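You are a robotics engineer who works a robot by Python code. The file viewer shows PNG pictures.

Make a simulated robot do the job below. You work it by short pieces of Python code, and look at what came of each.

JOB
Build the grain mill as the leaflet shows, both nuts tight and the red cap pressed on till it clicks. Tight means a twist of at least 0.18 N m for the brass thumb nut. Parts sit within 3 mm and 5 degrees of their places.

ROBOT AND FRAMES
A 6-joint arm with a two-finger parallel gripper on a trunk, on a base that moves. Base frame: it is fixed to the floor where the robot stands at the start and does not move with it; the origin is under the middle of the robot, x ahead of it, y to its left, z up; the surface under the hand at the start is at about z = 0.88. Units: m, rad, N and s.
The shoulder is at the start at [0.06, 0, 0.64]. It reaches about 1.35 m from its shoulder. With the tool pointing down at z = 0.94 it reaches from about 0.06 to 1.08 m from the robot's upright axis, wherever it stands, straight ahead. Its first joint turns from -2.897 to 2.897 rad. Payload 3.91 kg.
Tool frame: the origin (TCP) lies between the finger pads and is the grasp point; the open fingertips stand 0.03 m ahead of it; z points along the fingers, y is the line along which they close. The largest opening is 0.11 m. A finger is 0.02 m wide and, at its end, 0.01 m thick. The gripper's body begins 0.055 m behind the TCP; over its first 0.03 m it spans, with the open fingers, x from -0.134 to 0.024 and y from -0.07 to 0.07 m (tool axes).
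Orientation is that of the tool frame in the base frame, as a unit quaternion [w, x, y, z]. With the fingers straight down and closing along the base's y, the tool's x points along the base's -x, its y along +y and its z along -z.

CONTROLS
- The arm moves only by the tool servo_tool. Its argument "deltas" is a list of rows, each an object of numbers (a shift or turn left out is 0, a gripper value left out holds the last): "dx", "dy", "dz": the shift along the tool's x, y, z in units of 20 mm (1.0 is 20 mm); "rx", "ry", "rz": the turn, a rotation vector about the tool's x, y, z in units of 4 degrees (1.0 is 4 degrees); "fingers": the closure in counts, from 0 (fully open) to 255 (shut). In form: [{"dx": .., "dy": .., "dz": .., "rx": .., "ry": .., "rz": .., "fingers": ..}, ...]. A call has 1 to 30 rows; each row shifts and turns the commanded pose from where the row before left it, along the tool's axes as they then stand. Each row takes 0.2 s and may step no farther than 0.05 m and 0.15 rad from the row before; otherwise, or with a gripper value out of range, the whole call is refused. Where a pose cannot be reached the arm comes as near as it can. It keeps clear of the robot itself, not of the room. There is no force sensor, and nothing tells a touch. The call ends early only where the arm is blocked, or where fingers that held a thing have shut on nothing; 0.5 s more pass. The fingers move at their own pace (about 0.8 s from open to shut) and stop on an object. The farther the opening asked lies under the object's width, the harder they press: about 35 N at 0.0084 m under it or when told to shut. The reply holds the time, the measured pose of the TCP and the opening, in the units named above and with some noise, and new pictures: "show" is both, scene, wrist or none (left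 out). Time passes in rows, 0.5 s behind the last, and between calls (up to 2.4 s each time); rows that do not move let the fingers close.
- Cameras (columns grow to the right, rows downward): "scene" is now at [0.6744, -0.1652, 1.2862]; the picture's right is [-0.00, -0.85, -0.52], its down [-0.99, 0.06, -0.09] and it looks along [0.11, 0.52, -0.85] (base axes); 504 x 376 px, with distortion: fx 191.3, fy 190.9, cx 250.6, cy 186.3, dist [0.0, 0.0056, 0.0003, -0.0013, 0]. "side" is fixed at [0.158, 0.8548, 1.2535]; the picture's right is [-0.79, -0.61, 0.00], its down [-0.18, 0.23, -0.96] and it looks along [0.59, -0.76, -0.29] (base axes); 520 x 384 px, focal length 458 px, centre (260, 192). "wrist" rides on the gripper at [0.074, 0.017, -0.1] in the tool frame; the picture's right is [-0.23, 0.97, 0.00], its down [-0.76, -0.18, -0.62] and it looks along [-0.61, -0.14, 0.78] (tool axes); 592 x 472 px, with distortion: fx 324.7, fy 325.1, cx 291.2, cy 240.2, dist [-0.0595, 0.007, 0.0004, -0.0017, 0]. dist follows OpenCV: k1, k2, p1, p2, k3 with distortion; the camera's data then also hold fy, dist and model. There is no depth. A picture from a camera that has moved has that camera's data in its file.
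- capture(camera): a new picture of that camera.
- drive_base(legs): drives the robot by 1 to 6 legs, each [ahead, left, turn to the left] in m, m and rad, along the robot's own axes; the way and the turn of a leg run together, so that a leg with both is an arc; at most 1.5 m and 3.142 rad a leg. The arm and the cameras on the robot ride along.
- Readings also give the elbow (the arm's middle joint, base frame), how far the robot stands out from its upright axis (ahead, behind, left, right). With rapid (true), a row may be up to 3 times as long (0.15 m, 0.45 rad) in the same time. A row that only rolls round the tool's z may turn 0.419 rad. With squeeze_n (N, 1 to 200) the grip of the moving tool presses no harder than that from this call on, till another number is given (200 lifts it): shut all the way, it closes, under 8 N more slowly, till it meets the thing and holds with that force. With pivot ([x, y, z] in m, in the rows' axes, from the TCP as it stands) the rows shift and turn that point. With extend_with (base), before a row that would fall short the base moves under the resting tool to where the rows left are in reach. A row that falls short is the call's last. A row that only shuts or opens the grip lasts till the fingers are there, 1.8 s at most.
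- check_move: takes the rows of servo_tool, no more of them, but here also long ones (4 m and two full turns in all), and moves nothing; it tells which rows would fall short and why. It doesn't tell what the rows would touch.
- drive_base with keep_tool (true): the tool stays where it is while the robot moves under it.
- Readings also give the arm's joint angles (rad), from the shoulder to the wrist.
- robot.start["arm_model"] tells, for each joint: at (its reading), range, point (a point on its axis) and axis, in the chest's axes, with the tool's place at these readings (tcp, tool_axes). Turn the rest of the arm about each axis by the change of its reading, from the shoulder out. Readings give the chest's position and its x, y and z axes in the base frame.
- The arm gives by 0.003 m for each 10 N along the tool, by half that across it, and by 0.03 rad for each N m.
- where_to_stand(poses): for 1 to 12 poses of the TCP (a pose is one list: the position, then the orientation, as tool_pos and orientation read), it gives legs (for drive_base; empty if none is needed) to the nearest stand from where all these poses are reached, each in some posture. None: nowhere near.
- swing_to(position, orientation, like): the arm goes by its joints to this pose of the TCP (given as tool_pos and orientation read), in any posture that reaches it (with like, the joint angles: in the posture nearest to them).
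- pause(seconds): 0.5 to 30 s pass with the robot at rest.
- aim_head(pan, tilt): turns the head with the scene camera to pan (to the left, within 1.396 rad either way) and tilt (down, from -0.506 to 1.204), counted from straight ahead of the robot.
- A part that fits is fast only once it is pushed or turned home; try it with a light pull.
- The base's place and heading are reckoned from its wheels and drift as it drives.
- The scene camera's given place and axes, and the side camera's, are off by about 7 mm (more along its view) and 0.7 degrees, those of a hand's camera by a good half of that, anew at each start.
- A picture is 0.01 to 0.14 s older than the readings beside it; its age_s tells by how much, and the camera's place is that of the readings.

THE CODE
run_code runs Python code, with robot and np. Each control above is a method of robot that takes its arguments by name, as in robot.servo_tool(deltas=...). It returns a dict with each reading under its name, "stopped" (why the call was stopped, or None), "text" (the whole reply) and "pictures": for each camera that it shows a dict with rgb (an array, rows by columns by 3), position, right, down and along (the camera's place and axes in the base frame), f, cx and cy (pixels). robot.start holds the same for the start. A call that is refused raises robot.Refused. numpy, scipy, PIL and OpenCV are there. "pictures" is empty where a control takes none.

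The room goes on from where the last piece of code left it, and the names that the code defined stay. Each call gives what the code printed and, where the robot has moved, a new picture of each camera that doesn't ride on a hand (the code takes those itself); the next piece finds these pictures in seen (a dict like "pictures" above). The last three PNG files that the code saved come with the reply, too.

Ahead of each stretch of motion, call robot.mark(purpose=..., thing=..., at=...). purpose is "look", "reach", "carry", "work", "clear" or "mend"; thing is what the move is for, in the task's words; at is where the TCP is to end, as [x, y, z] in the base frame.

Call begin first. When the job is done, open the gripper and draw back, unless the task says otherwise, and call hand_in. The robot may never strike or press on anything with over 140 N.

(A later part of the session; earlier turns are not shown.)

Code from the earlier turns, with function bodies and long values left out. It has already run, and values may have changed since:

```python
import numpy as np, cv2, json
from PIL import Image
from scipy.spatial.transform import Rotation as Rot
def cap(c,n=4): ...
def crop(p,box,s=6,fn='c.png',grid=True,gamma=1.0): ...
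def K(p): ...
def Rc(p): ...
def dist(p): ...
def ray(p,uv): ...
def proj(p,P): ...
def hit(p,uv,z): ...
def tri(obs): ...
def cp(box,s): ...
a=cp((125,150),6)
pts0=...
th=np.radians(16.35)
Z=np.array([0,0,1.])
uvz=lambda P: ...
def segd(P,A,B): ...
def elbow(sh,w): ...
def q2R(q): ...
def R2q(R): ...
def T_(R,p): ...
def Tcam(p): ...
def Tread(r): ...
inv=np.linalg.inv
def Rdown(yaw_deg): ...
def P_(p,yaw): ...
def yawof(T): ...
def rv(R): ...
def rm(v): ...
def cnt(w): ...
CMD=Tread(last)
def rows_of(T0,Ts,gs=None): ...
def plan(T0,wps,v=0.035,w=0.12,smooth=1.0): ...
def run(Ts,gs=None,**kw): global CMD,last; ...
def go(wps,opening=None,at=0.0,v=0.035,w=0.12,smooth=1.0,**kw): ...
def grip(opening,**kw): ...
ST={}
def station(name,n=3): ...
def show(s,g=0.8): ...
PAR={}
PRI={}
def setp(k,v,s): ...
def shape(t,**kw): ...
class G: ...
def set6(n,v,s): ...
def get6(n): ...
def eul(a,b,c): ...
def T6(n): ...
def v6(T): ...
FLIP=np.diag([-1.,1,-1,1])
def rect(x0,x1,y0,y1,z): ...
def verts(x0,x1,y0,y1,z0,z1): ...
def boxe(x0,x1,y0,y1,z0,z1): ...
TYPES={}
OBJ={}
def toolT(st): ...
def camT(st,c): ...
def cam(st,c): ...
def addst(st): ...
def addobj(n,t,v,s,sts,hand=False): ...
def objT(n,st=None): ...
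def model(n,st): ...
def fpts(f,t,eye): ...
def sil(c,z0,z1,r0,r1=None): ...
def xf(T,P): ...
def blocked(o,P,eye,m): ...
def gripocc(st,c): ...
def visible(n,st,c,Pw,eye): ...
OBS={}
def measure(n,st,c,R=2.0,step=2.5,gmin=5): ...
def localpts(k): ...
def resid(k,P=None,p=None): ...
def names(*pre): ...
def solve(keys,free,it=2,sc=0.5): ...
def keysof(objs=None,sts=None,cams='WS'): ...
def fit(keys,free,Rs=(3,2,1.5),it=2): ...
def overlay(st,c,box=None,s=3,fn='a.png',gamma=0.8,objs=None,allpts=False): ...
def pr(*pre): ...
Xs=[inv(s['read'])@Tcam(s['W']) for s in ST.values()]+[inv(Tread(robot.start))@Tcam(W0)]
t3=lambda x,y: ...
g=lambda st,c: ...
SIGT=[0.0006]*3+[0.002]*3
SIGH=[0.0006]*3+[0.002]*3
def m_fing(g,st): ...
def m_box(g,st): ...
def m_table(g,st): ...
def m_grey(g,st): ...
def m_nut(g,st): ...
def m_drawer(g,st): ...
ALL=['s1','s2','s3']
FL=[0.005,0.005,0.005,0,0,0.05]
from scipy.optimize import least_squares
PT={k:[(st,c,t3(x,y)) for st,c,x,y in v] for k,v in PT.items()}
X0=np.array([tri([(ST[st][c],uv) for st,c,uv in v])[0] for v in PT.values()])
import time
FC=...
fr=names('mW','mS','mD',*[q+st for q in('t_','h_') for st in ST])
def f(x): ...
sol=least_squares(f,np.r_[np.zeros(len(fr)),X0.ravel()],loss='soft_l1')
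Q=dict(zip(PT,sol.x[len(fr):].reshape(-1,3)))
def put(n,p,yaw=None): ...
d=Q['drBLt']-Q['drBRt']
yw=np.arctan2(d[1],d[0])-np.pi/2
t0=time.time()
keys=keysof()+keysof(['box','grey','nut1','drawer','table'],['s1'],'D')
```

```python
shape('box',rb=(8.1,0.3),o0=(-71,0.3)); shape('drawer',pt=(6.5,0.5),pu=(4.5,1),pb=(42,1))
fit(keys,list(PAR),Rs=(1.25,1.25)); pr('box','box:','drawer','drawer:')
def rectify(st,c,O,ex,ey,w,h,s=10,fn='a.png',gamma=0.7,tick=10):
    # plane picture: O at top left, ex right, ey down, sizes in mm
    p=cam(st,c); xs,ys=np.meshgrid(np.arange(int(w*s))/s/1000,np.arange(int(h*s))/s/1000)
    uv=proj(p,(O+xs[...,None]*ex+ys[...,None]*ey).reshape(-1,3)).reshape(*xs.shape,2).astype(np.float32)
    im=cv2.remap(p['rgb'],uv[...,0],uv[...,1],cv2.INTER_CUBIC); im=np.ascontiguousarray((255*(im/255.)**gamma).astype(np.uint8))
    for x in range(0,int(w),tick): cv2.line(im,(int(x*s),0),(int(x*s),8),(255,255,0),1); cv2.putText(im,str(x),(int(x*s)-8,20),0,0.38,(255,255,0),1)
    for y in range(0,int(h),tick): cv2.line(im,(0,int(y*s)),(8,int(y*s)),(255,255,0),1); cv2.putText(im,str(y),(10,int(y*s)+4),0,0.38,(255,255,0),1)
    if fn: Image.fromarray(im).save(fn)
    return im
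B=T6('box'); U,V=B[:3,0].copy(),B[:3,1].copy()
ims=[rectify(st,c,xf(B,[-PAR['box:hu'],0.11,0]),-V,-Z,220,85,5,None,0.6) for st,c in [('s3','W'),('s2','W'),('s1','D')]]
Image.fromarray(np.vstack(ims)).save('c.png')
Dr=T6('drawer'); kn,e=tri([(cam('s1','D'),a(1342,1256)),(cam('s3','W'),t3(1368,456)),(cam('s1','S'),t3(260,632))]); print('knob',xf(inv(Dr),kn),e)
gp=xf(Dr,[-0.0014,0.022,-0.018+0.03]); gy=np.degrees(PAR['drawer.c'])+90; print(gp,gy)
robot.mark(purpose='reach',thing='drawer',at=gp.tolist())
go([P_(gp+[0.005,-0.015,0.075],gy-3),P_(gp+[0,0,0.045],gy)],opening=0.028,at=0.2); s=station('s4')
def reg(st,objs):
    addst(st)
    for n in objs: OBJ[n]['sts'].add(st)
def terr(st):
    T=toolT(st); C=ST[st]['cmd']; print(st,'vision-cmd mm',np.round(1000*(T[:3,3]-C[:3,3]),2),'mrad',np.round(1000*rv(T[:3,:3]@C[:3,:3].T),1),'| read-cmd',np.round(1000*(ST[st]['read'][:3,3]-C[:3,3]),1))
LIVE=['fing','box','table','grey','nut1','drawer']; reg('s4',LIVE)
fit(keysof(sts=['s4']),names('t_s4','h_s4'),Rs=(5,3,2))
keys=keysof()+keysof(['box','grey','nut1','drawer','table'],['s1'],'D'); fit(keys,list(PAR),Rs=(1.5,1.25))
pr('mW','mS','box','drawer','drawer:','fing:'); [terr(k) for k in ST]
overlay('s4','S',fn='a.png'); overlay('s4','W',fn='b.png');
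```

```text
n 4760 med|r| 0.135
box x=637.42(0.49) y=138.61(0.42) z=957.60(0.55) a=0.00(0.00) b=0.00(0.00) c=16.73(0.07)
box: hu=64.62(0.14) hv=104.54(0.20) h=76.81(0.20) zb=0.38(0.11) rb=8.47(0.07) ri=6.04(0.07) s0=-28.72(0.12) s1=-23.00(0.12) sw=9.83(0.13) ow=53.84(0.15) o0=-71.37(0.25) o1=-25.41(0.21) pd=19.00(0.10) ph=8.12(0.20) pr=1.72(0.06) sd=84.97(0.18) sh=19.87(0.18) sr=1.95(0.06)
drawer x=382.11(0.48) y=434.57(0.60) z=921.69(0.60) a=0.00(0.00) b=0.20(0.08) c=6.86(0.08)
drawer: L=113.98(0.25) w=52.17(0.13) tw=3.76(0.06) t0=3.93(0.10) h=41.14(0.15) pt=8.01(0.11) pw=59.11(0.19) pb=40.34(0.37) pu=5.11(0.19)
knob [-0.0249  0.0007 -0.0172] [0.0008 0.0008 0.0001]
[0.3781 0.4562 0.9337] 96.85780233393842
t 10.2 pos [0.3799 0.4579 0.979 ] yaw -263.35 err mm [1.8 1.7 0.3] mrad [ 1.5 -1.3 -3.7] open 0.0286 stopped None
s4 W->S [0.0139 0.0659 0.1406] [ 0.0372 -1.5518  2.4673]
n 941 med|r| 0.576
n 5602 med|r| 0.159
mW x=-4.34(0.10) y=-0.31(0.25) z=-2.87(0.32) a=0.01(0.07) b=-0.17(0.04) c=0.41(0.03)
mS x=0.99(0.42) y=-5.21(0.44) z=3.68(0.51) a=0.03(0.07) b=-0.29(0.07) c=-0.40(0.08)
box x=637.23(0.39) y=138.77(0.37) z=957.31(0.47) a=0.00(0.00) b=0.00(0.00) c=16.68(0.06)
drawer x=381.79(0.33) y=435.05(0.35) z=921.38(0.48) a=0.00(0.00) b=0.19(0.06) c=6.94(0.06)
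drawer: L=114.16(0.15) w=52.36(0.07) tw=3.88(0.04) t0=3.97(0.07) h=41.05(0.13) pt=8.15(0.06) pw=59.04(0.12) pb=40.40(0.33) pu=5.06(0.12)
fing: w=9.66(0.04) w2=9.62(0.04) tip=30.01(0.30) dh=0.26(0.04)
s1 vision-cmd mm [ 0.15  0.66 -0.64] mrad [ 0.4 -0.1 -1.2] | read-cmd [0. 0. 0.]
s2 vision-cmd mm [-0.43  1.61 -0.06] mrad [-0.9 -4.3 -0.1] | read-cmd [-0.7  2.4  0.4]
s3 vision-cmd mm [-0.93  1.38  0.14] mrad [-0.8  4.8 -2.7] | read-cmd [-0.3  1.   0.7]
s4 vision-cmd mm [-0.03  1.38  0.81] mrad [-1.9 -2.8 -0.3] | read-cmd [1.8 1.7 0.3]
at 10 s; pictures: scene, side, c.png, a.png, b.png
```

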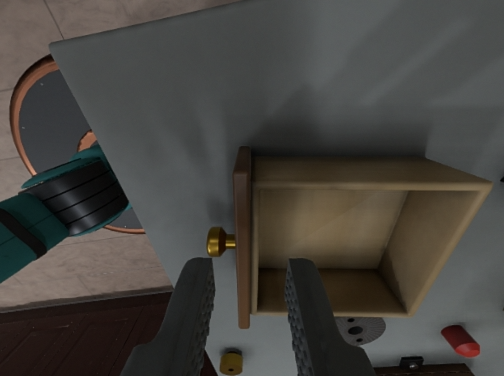

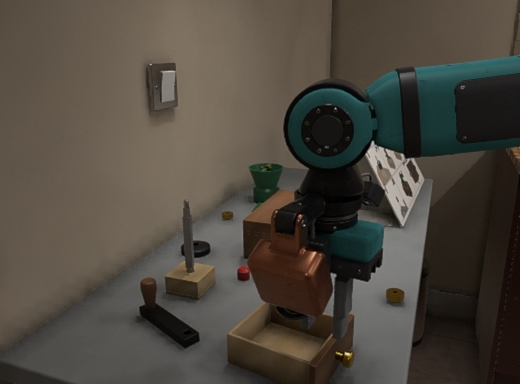

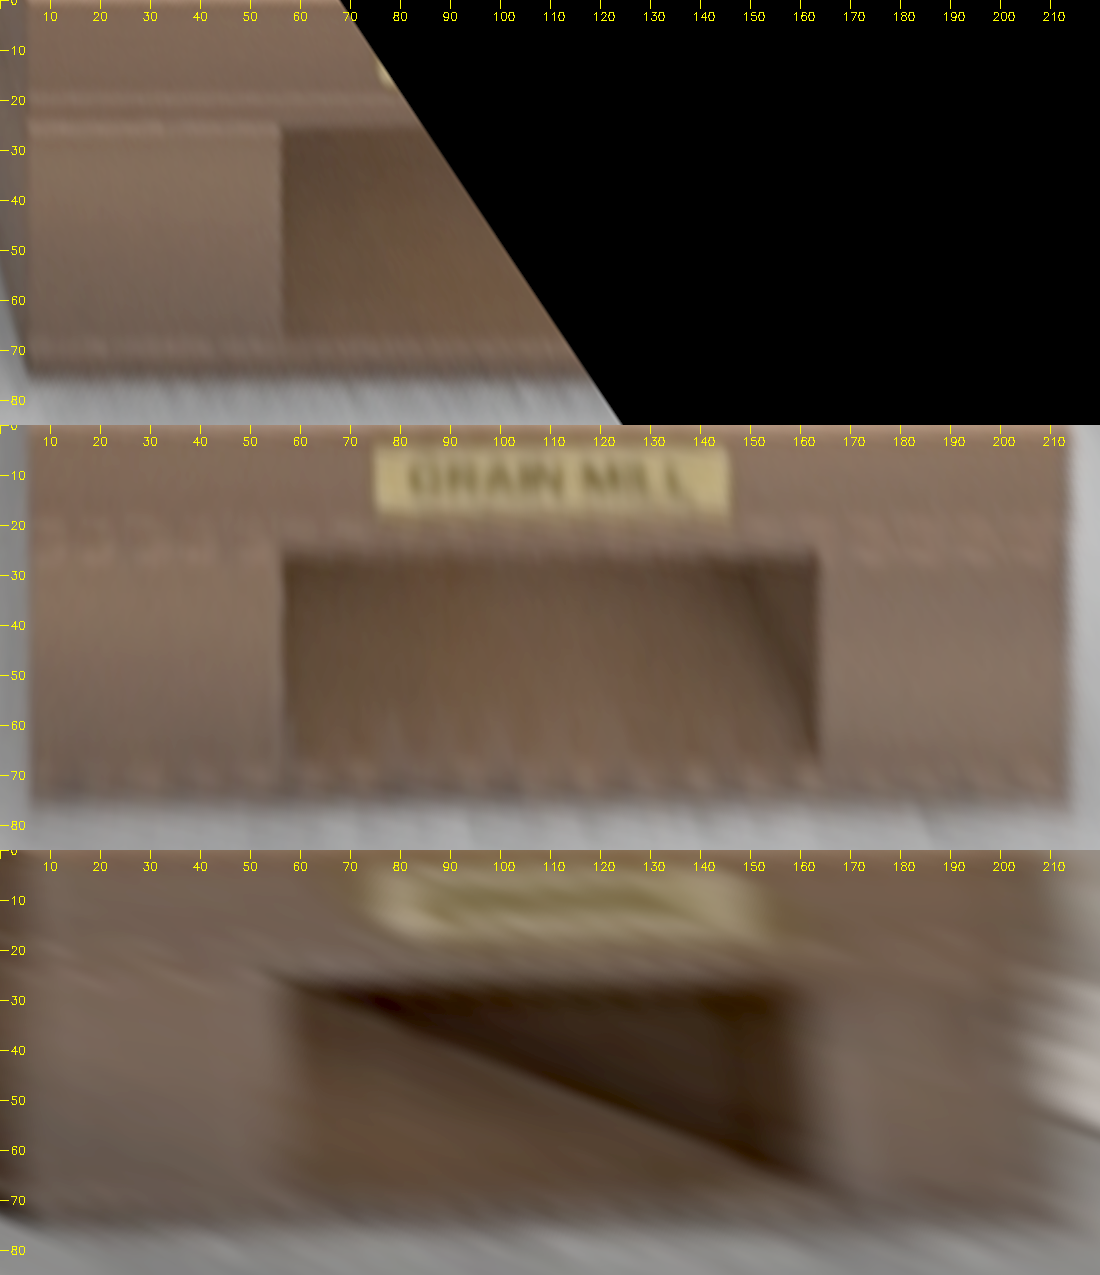

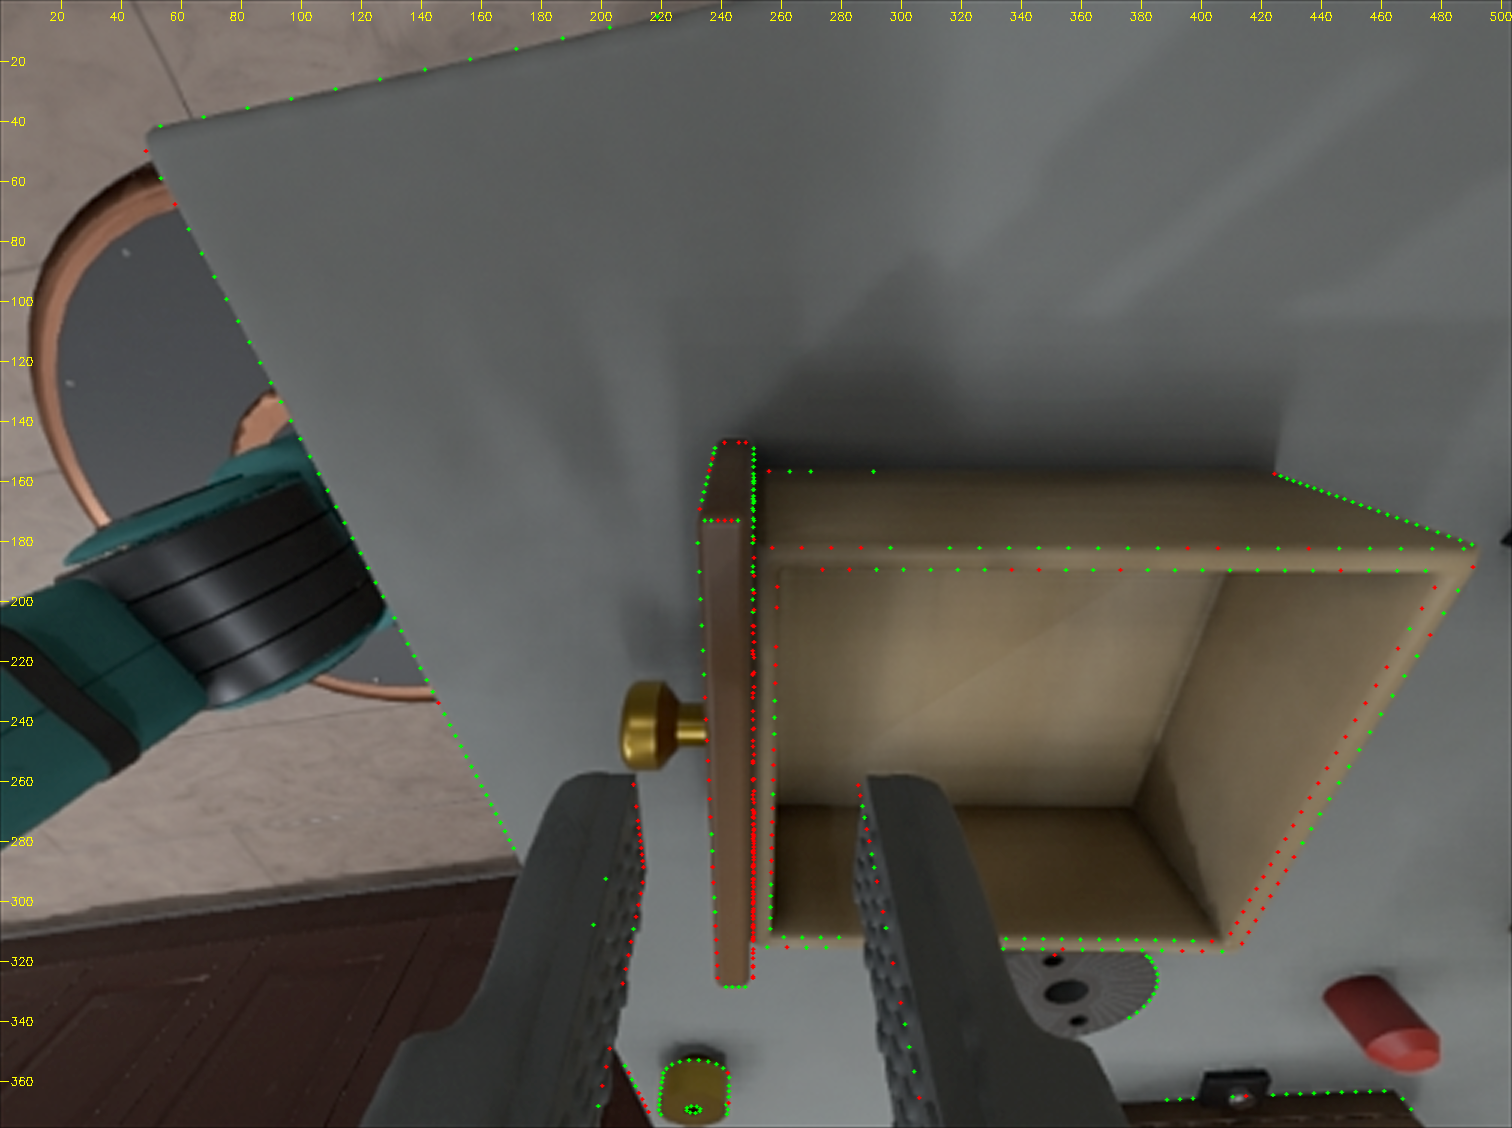

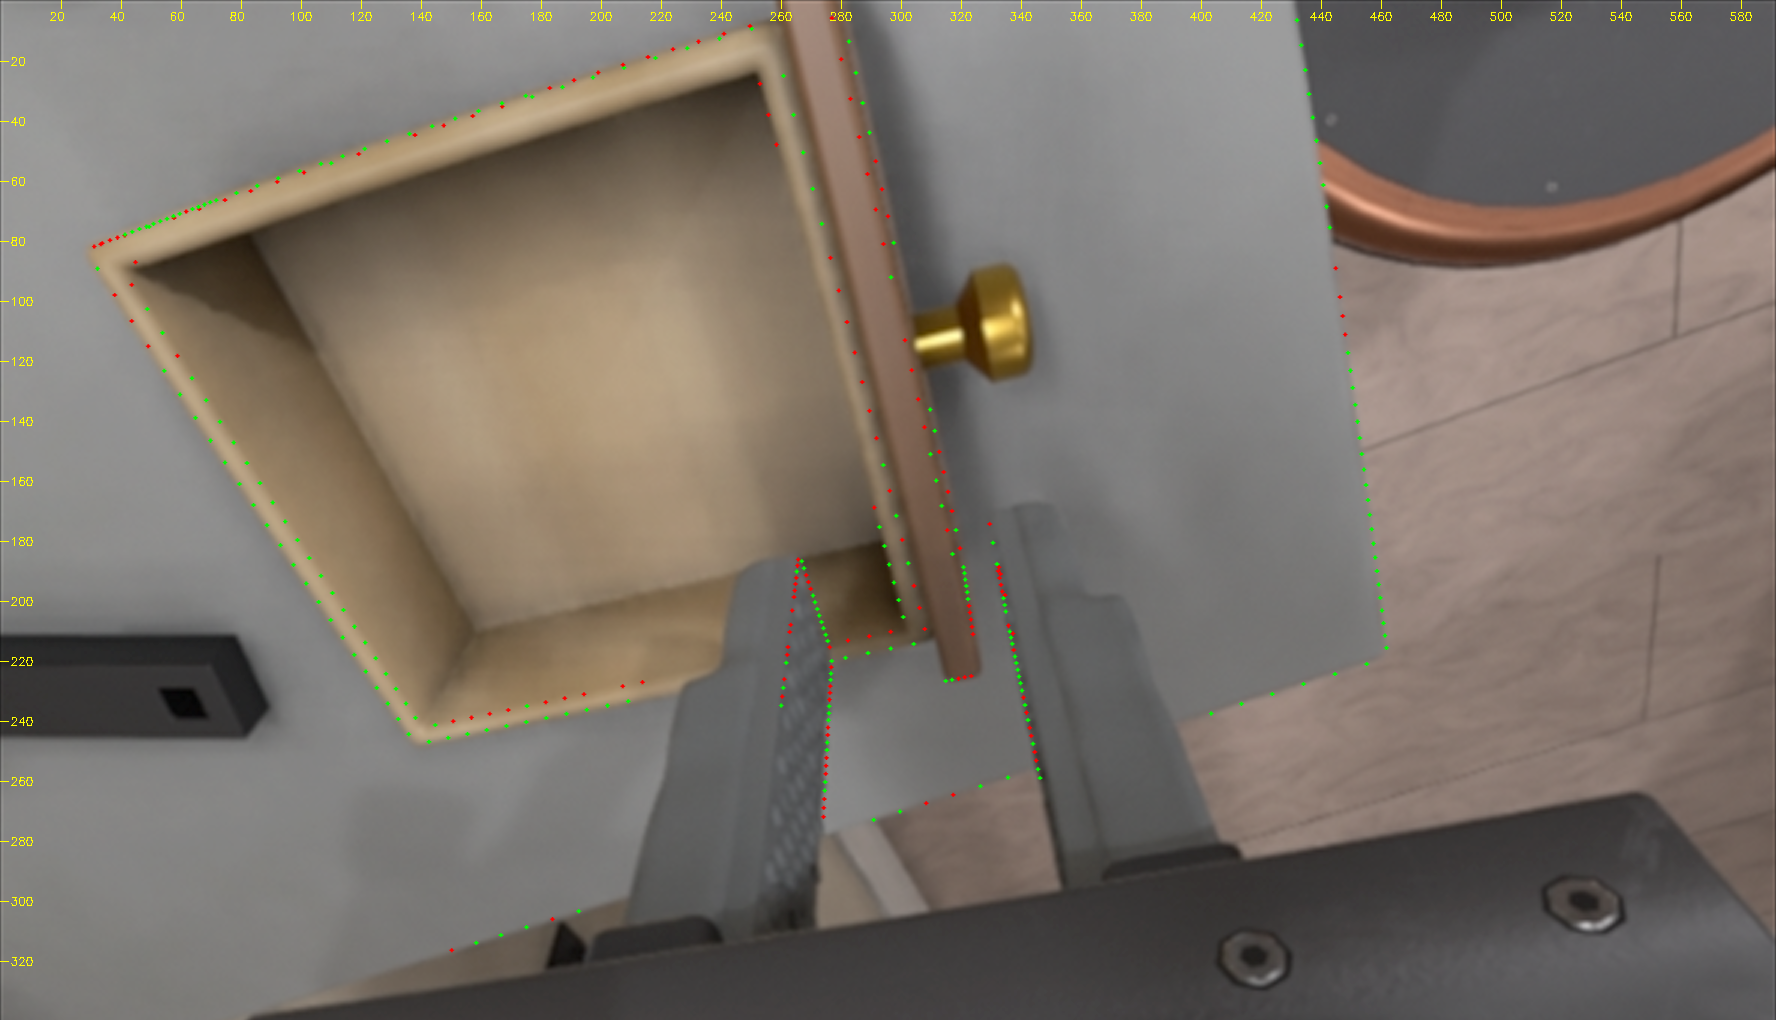

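```python
def yawof(T): return (np.degrees(np.arctan2(T[1,1],T[0,1]))-90+150)%360-150
def m_fing(g,st):
    h=ST[st]['opening']/2+g.dh+PAR.get('fing:o_'+st,0); F=[]
    for s in (1,-1): F+=[('L',(-g.w,s*h,-g.tip),(g.w,s*h,-g.tip))]+[('L',(e*g.w,s*h,-g.tip),(e*g.w2,s*h,0.01)) for e in (1,-1)]
    return F,[]
TYPES['fing']=m_fing
def addst(st): set6('t_'+st,[0]*6,SIGT); set6('h_'+st,[0]*6,SIGH); setp('fing:o_'+st,0,0.0004)
for st in ST: setp('fing:o_'+st,0,0.0004 if st=='s4' else 0.00003)
fit(keys,list(PAR),Rs=(1.5,1.25)); pr('mW','mS','box','box:','drawer','drawer:','fing:'); [terr(k) for k in ST]
CMD[:3,3]+=[-0.0004,0.0014,0.0003]
Dr=T6('drawer'); gp=xf(Dr,[-0.0021,0.022,-0.018+0.03]); gy=np.degrees(PAR['drawer.c'])+90
go(P_(gp,gy),v=0.025)
r=grip(0.0)
B=T6('box'); U,V=B[:3,0].copy(),B[:3,1].copy(); by=np.degrees(PAR['box.c'])
Hd=inv(CMD)@Dr
def drawerT(gap): return B@T_(np.eye(3),[-PAR['box:hu']-gap,0,-0.0273])
if 0.007<r['opening']<0.014:
    T1=drawerT(0.114+0.012)@inv(Hd); T1=P_(T1[:3,3],by+90)
    robot.mark(purpose='carry',thing='drawer',at=(drawerT(0.03)@inv(Hd))[:3,3].tolist())
    go([P_(gp+[0,0,0.05],gy),P_(T1[:3,3]+0.04*V+[0,0,0.04],by+90),P_(T1[:3,3]+[0,0,0.015],by+90),T1],v=[0.025,0.035,0.025,0.015]); s=station('s5')
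    LIVE=['fing','box','table','grey','nut1']; reg('s5',LIVE)
    addobj('drawerH','drawer',v6(FLIP@Hd),[0.001]*3+[0.01]*3,['s5'],hand=True)
    fit(keysof(sts=['s5']),names('t_s5','h_s5','drawerH','fing:o_s5'),Rs=(5,3,2,1.5))
    pr('drawerH'); print(v6(FLIP@Hd)); terr('s5')
    overlay('s5','S',fn='a.png'); overlay('s5','W',fn='b.png'); overlay('s5','D',(270,170,440,290),9,fn='c.png',allpts=True)
```

```text
n 5625 med|r| 0.158
mW x=-4.32(0.10) y=-0.31(0.25) z=-3.09(0.41) a=0.01(0.07) b=-0.16(0.04) c=0.41(0.03)
mS x=0.97(0.42) y=-5.33(0.45) z=3.58(0.53) a=0.03(0.07) b=-0.29(0.07) c=-0.39(0.08)
box x=637.39(0.43) y=138.66(0.38) z=957.26(0.47) a=0.00(0.00) b=0.00(0.00) c=16.68(0.06)
box: hu=64.74(0.10) hv=104.69(0.15) h=77.03(0.16) zb=0.36(0.11) rb=8.49(0.06) ri=6.05(0.07) s0=-28.77(0.11) s1=-23.03(0.12) sw=9.84(0.13) ow=53.97(0.14) o0=-71.38(0.25) o1=-25.43(0.21) pd=19.03(0.10) ph=8.12(0.20) pr=1.72(0.06) sd=85.05(0.14) sh=20.05(0.17) sr=1.88(0.06)
drawer x=381.73(0.33) y=435.17(0.37) z=921.27(0.48) a=0.00(0.00) b=0.18(0.06) c=6.96(0.06)
drawer: L=114.33(0.17) w=52.42(0.09) tw=3.88(0.04) t0=4.01(0.07) h=41.10(0.14) pt=8.20(0.06) pw=59.02(0.12) pb=40.50(0.34) pu=5.02(0.12)
fing: w=9.67(0.04) w2=9.63(0.04) tip=30.01(0.30) dh=0.33(0.09) o_s1=0.00(0.02) o_s2=-0.01(0.02) o_s3=0.01(0.02) o_s4=-0.22(0.08)
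s1 vision-cmd mm [ 0.19  0.59 -0.56] mrad [ 0.3 -0.2 -1.4] | read-cmd [0. 0. 0.]
s2 vision-cmd mm [-0.37  1.55 -0.06] mrad [-0.9 -4.3 -0.1] | read-cmd [-0.7  2.4  0.4]
s3 vision-cmd mm [-0.97  1.39  0.13] mrad [-0.7  4.7 -2.7] | read-cmd [-0.3  1.   0.7]
s4 vision-cmd mm [0.11 1.61 0.74] mrad [-2.4 -1.7  0.1] | read-cmd [1.8 1.7 0.3]
t 11.4 pos [0.3772 0.4559 0.9338] yaw 96.65 err mm [ 0.2 -0.9  0.5] mrad [ 2.8  0.2 -5.5] open 0.0286 stopped None
t 12.0 pos [0.3771 0.4558 0.9337] yaw 96.65 err mm [ 0.1 -1.   0.4] mrad [ 1.3  1.5 -5.5] open 0.0122 stopped None
t 16.0 pos [0.4472 0.1046 0.9417] yaw 106.42 err mm [ 0.8  0.2 -0.3] mrad [ 0.8  4.4 -4.6] open 0.0122 stopped None
s5 W->S [0.0156 0.0665 0.1414] [ 0.0377 -1.5507  2.4655]
n 425 med|r| 0.230
drawerH x=-21.79(0.05) y=-2.31(0.04) z=-13.88(0.14) a=1.51(0.08) b=0.11(0.07) c=-89.96(0.04)
[-0.022  -0.0021 -0.012   0.      0.0031 -1.5708]
s5 vision-cmd mm [-0.32 -1.55  0.99] mrad [ 1.1  1.6 -2.3] | read-cmd [ 0.8  0.2 -0.3]
at 16 s; pictures: scene, side, a.png, b.png, c.png
```

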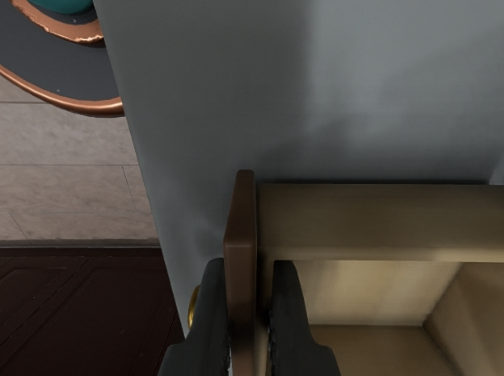

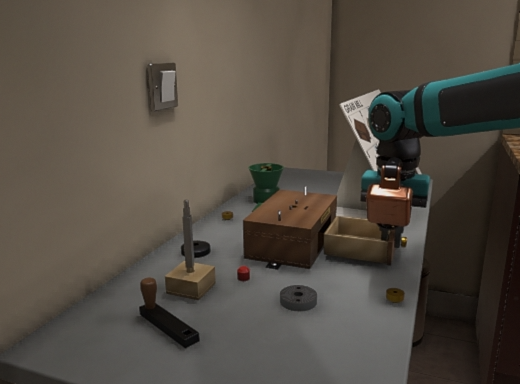

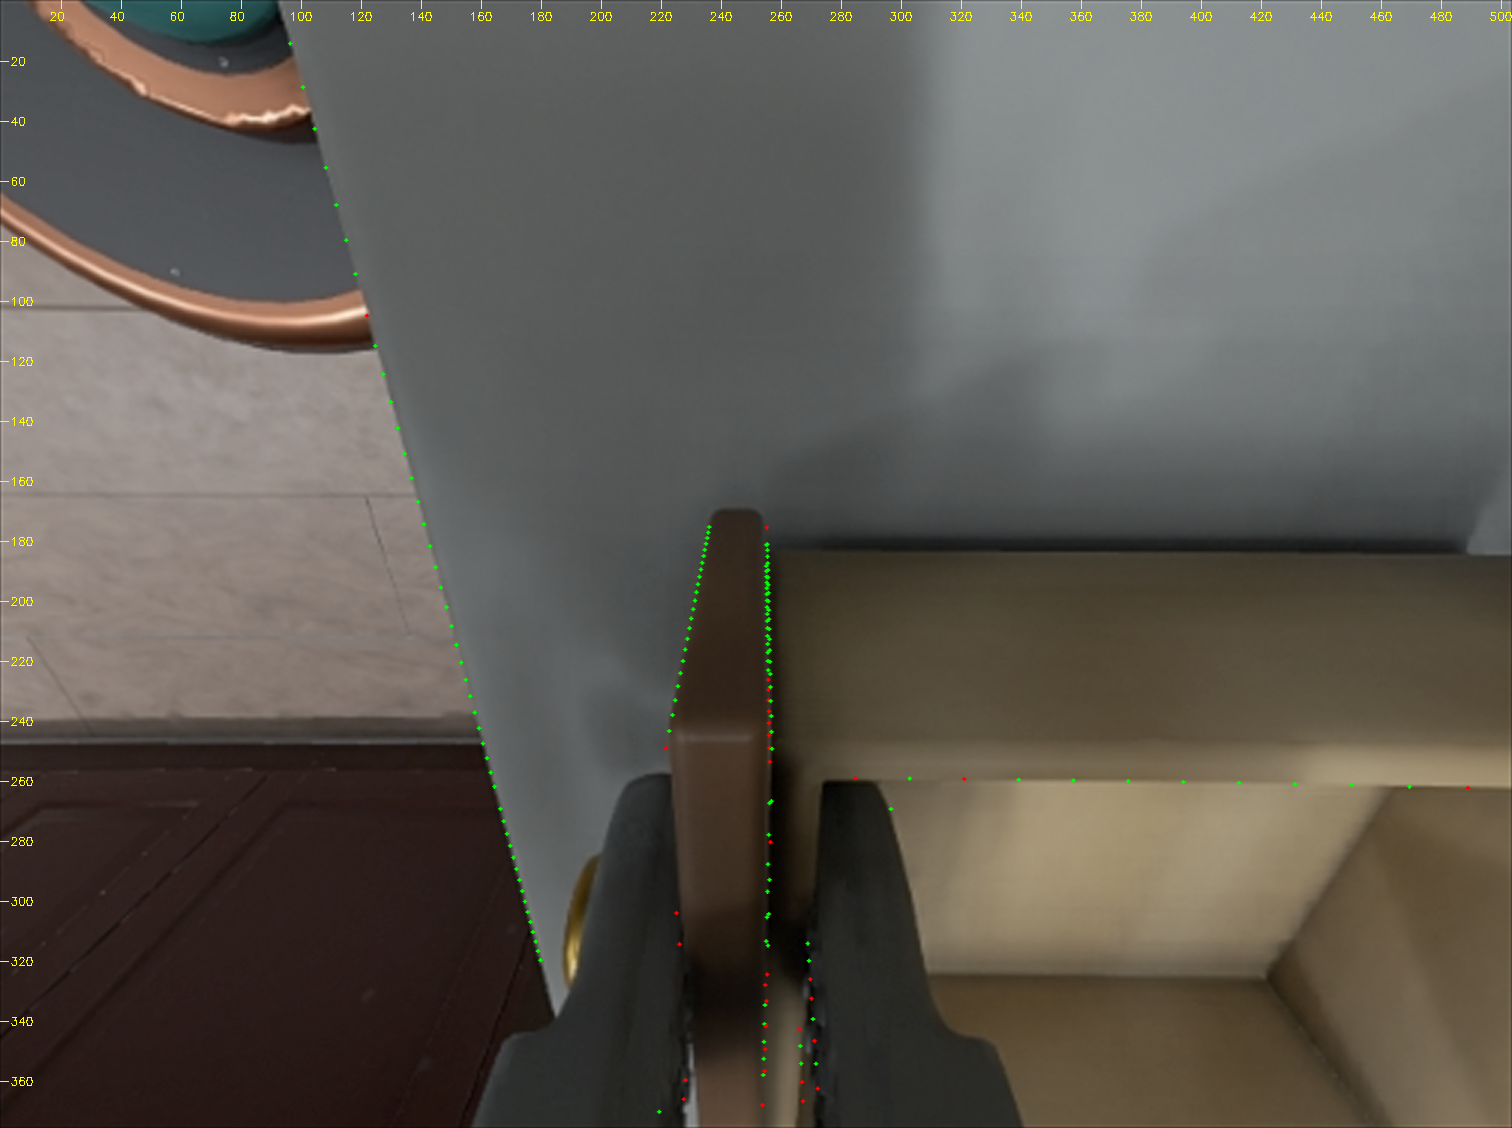

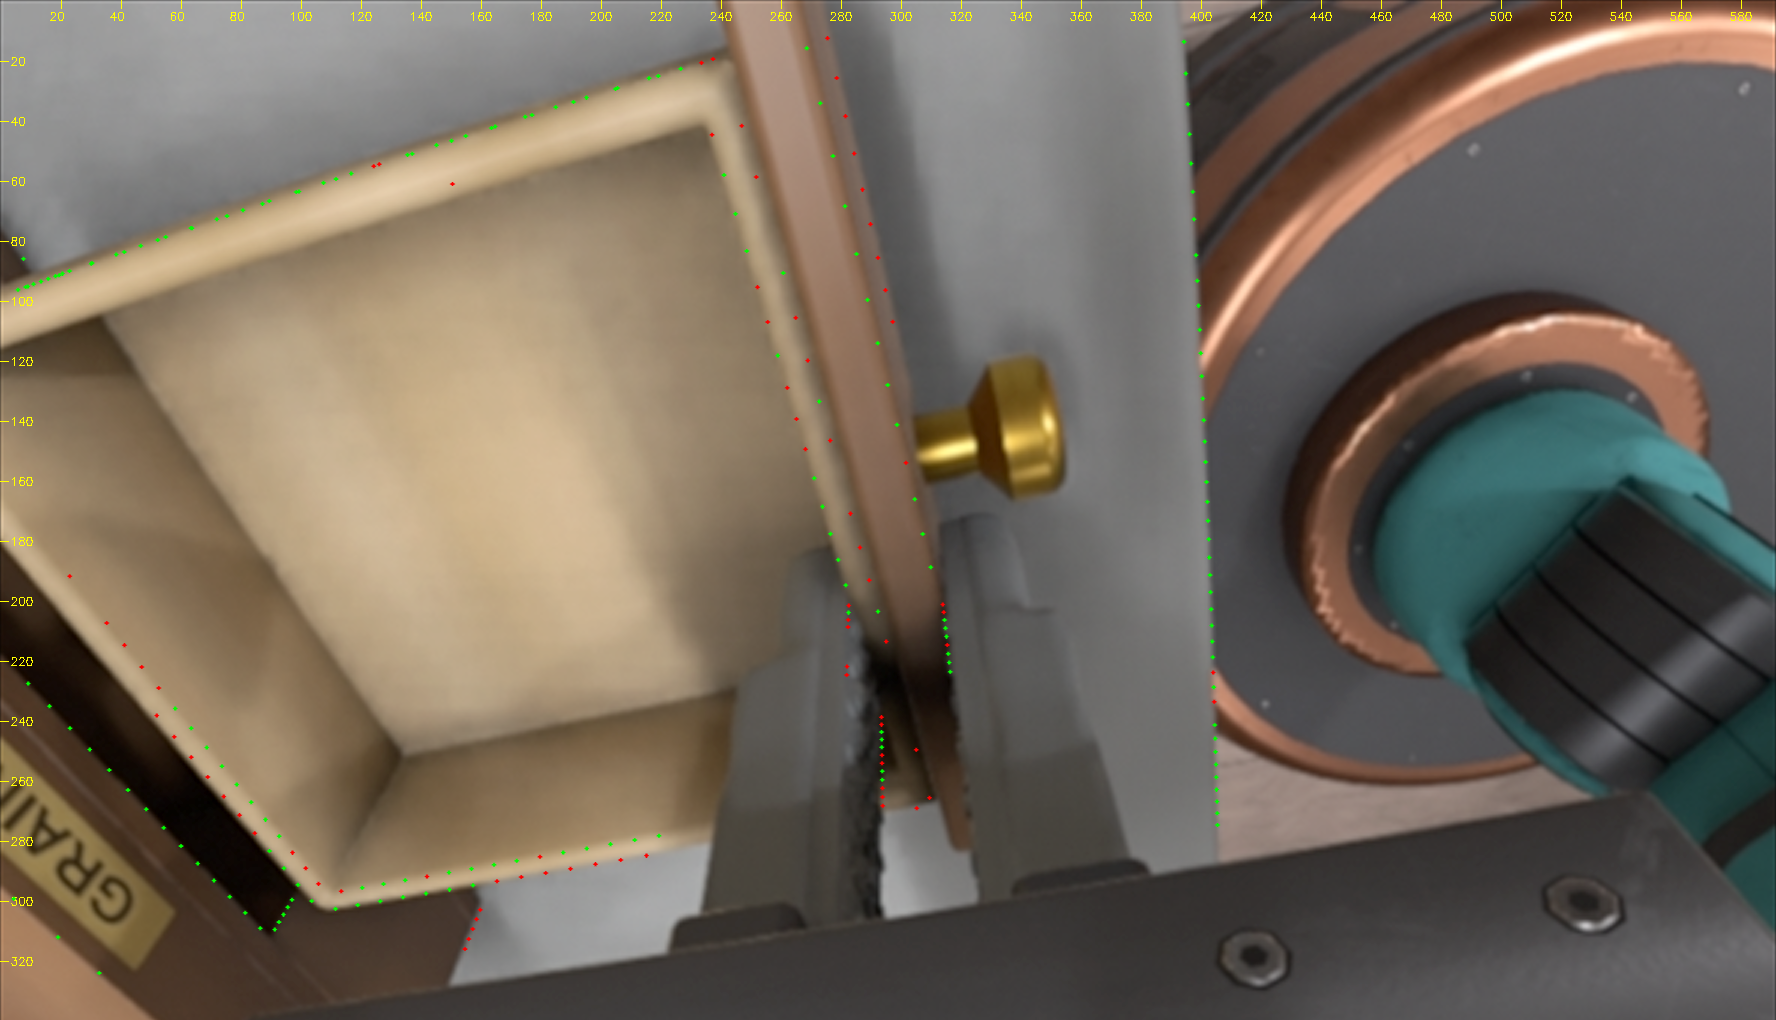

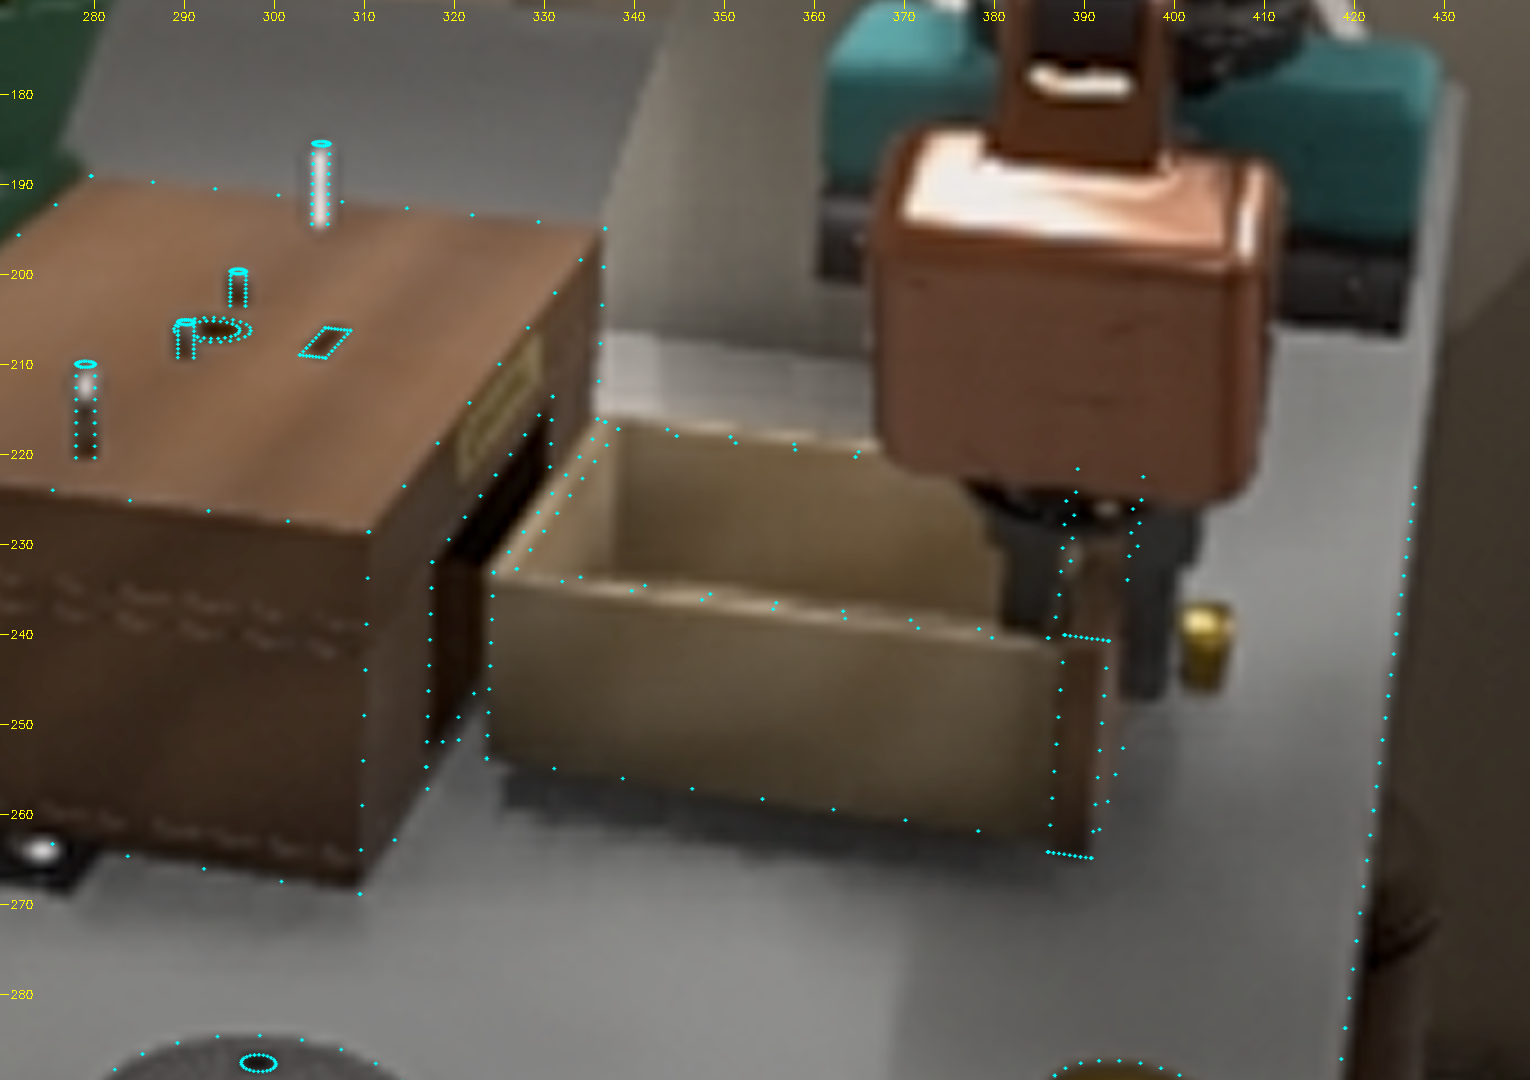

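```python
def gripocc(st,c):
    h=ST[st]['opening']/2; o=[]
    for sg in (1,-1):
        for hx,t,z0,z1 in [(0.0105,0.009,0.0,0.03),(0.012,0.016,-0.06,0.007)]:
            y=sorted([sg*h,sg*(h+t)]); o.append(('B',(-hx,y[0],z0),(hx,y[1],z1)))
    o.append(('B',(-0.024,-0.064,-0.1),(0.024,0.064,-0.055)))
    if c=='D': o+=[('B',(-0.112,-0.038,-0.14),(-0.04,0.038,-0.055)),('B',(-0.095,-0.038,-0.06),(-0.04,0.038,-0.033)),('B',(0,-0.005,-0.14),(0.105,0.045,-0.095)),('Y',np.zeros(2),-0.27,-0.1,0.05),('Y',np.zeros(2),-0.27,-0.16,0.07)]
    return o
def fit(keys,free,Rs=(3,2,1.5),it=2,gmin=3):
    for R in Rs:
        for k in keys: measure(*k,R=R,gmin=gmin)
        solve(keys,free,it=it,sc=max(0.35,R/4))
    r=np.concatenate([resid(k) for k in keys if k in OBS]); print('n',len(r),'med|r| %.3f'%np.median(abs(r)))
set6('drawerH',v6(FLIP@Hd),[0.001]*3+[0.02]*3)
fit(keysof(sts=['s5'])+[('drawerH','s5','D')],names('t_s5','h_s5','drawerH','fing:o_s5'),Rs=(4,3,2,1.5),gmin=2)
pr('drawerH','t_s5','h_s5'); terr('s5')
Tb=inv(B)@objT('drawerH','s5'); print(v6(Tb),np.degrees(v6(Tb)[3:])); print(1000*xf(Tb,[[0.1143,s_*0.0524,z] for s_ in(1,-1) for z in (0,-0.0411)]))
overlay('s5','S',(150,130,504,376),5,fn='a.png',gamma=0.55); overlay('s5','W',(0,0,420,340),4,fn='b.png'); overlay('s5','D',(300,200,420,280),12,fn='c.png');
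```

```text
n 611 med|r| 0.334
drawerH x=-21.80(0.05) y=-2.30(0.04) z=-13.61(0.14) a=1.16(0.10) b=0.06(0.07) c=-89.96(0.04)
t_s5 x=-0.59(0.19) y=0.23(0.12) z=-0.23(0.11) a=0.06(0.07) b=-0.10(0.09) c=-0.10(0.05)
h_s5 x=-0.35(0.16) y=-1.22(0.19) z=-0.60(0.22) a=0.04(0.09) b=-0.29(0.07) c=-0.22(0.06)
s5 vision-cmd mm [-0.16 -1.34  1.14] mrad [ 0.1  3.4 -2.3] | read-cmd [ 0.8  0.2 -0.3]
[-0.1912 -0.001  -0.0278  0.0213  0.0043 -0.0016] [ 1.2231  0.2448 -0.0939]
[[-76.7861  51.1779 -27.1635]
 [-76.9603  52.0554 -68.2537]
 [-76.9673 -53.5981 -29.4004]
 [-77.1415 -52.7205 -70.4906]]
at 16 s; pictures: a.png, b.png, c.png
```

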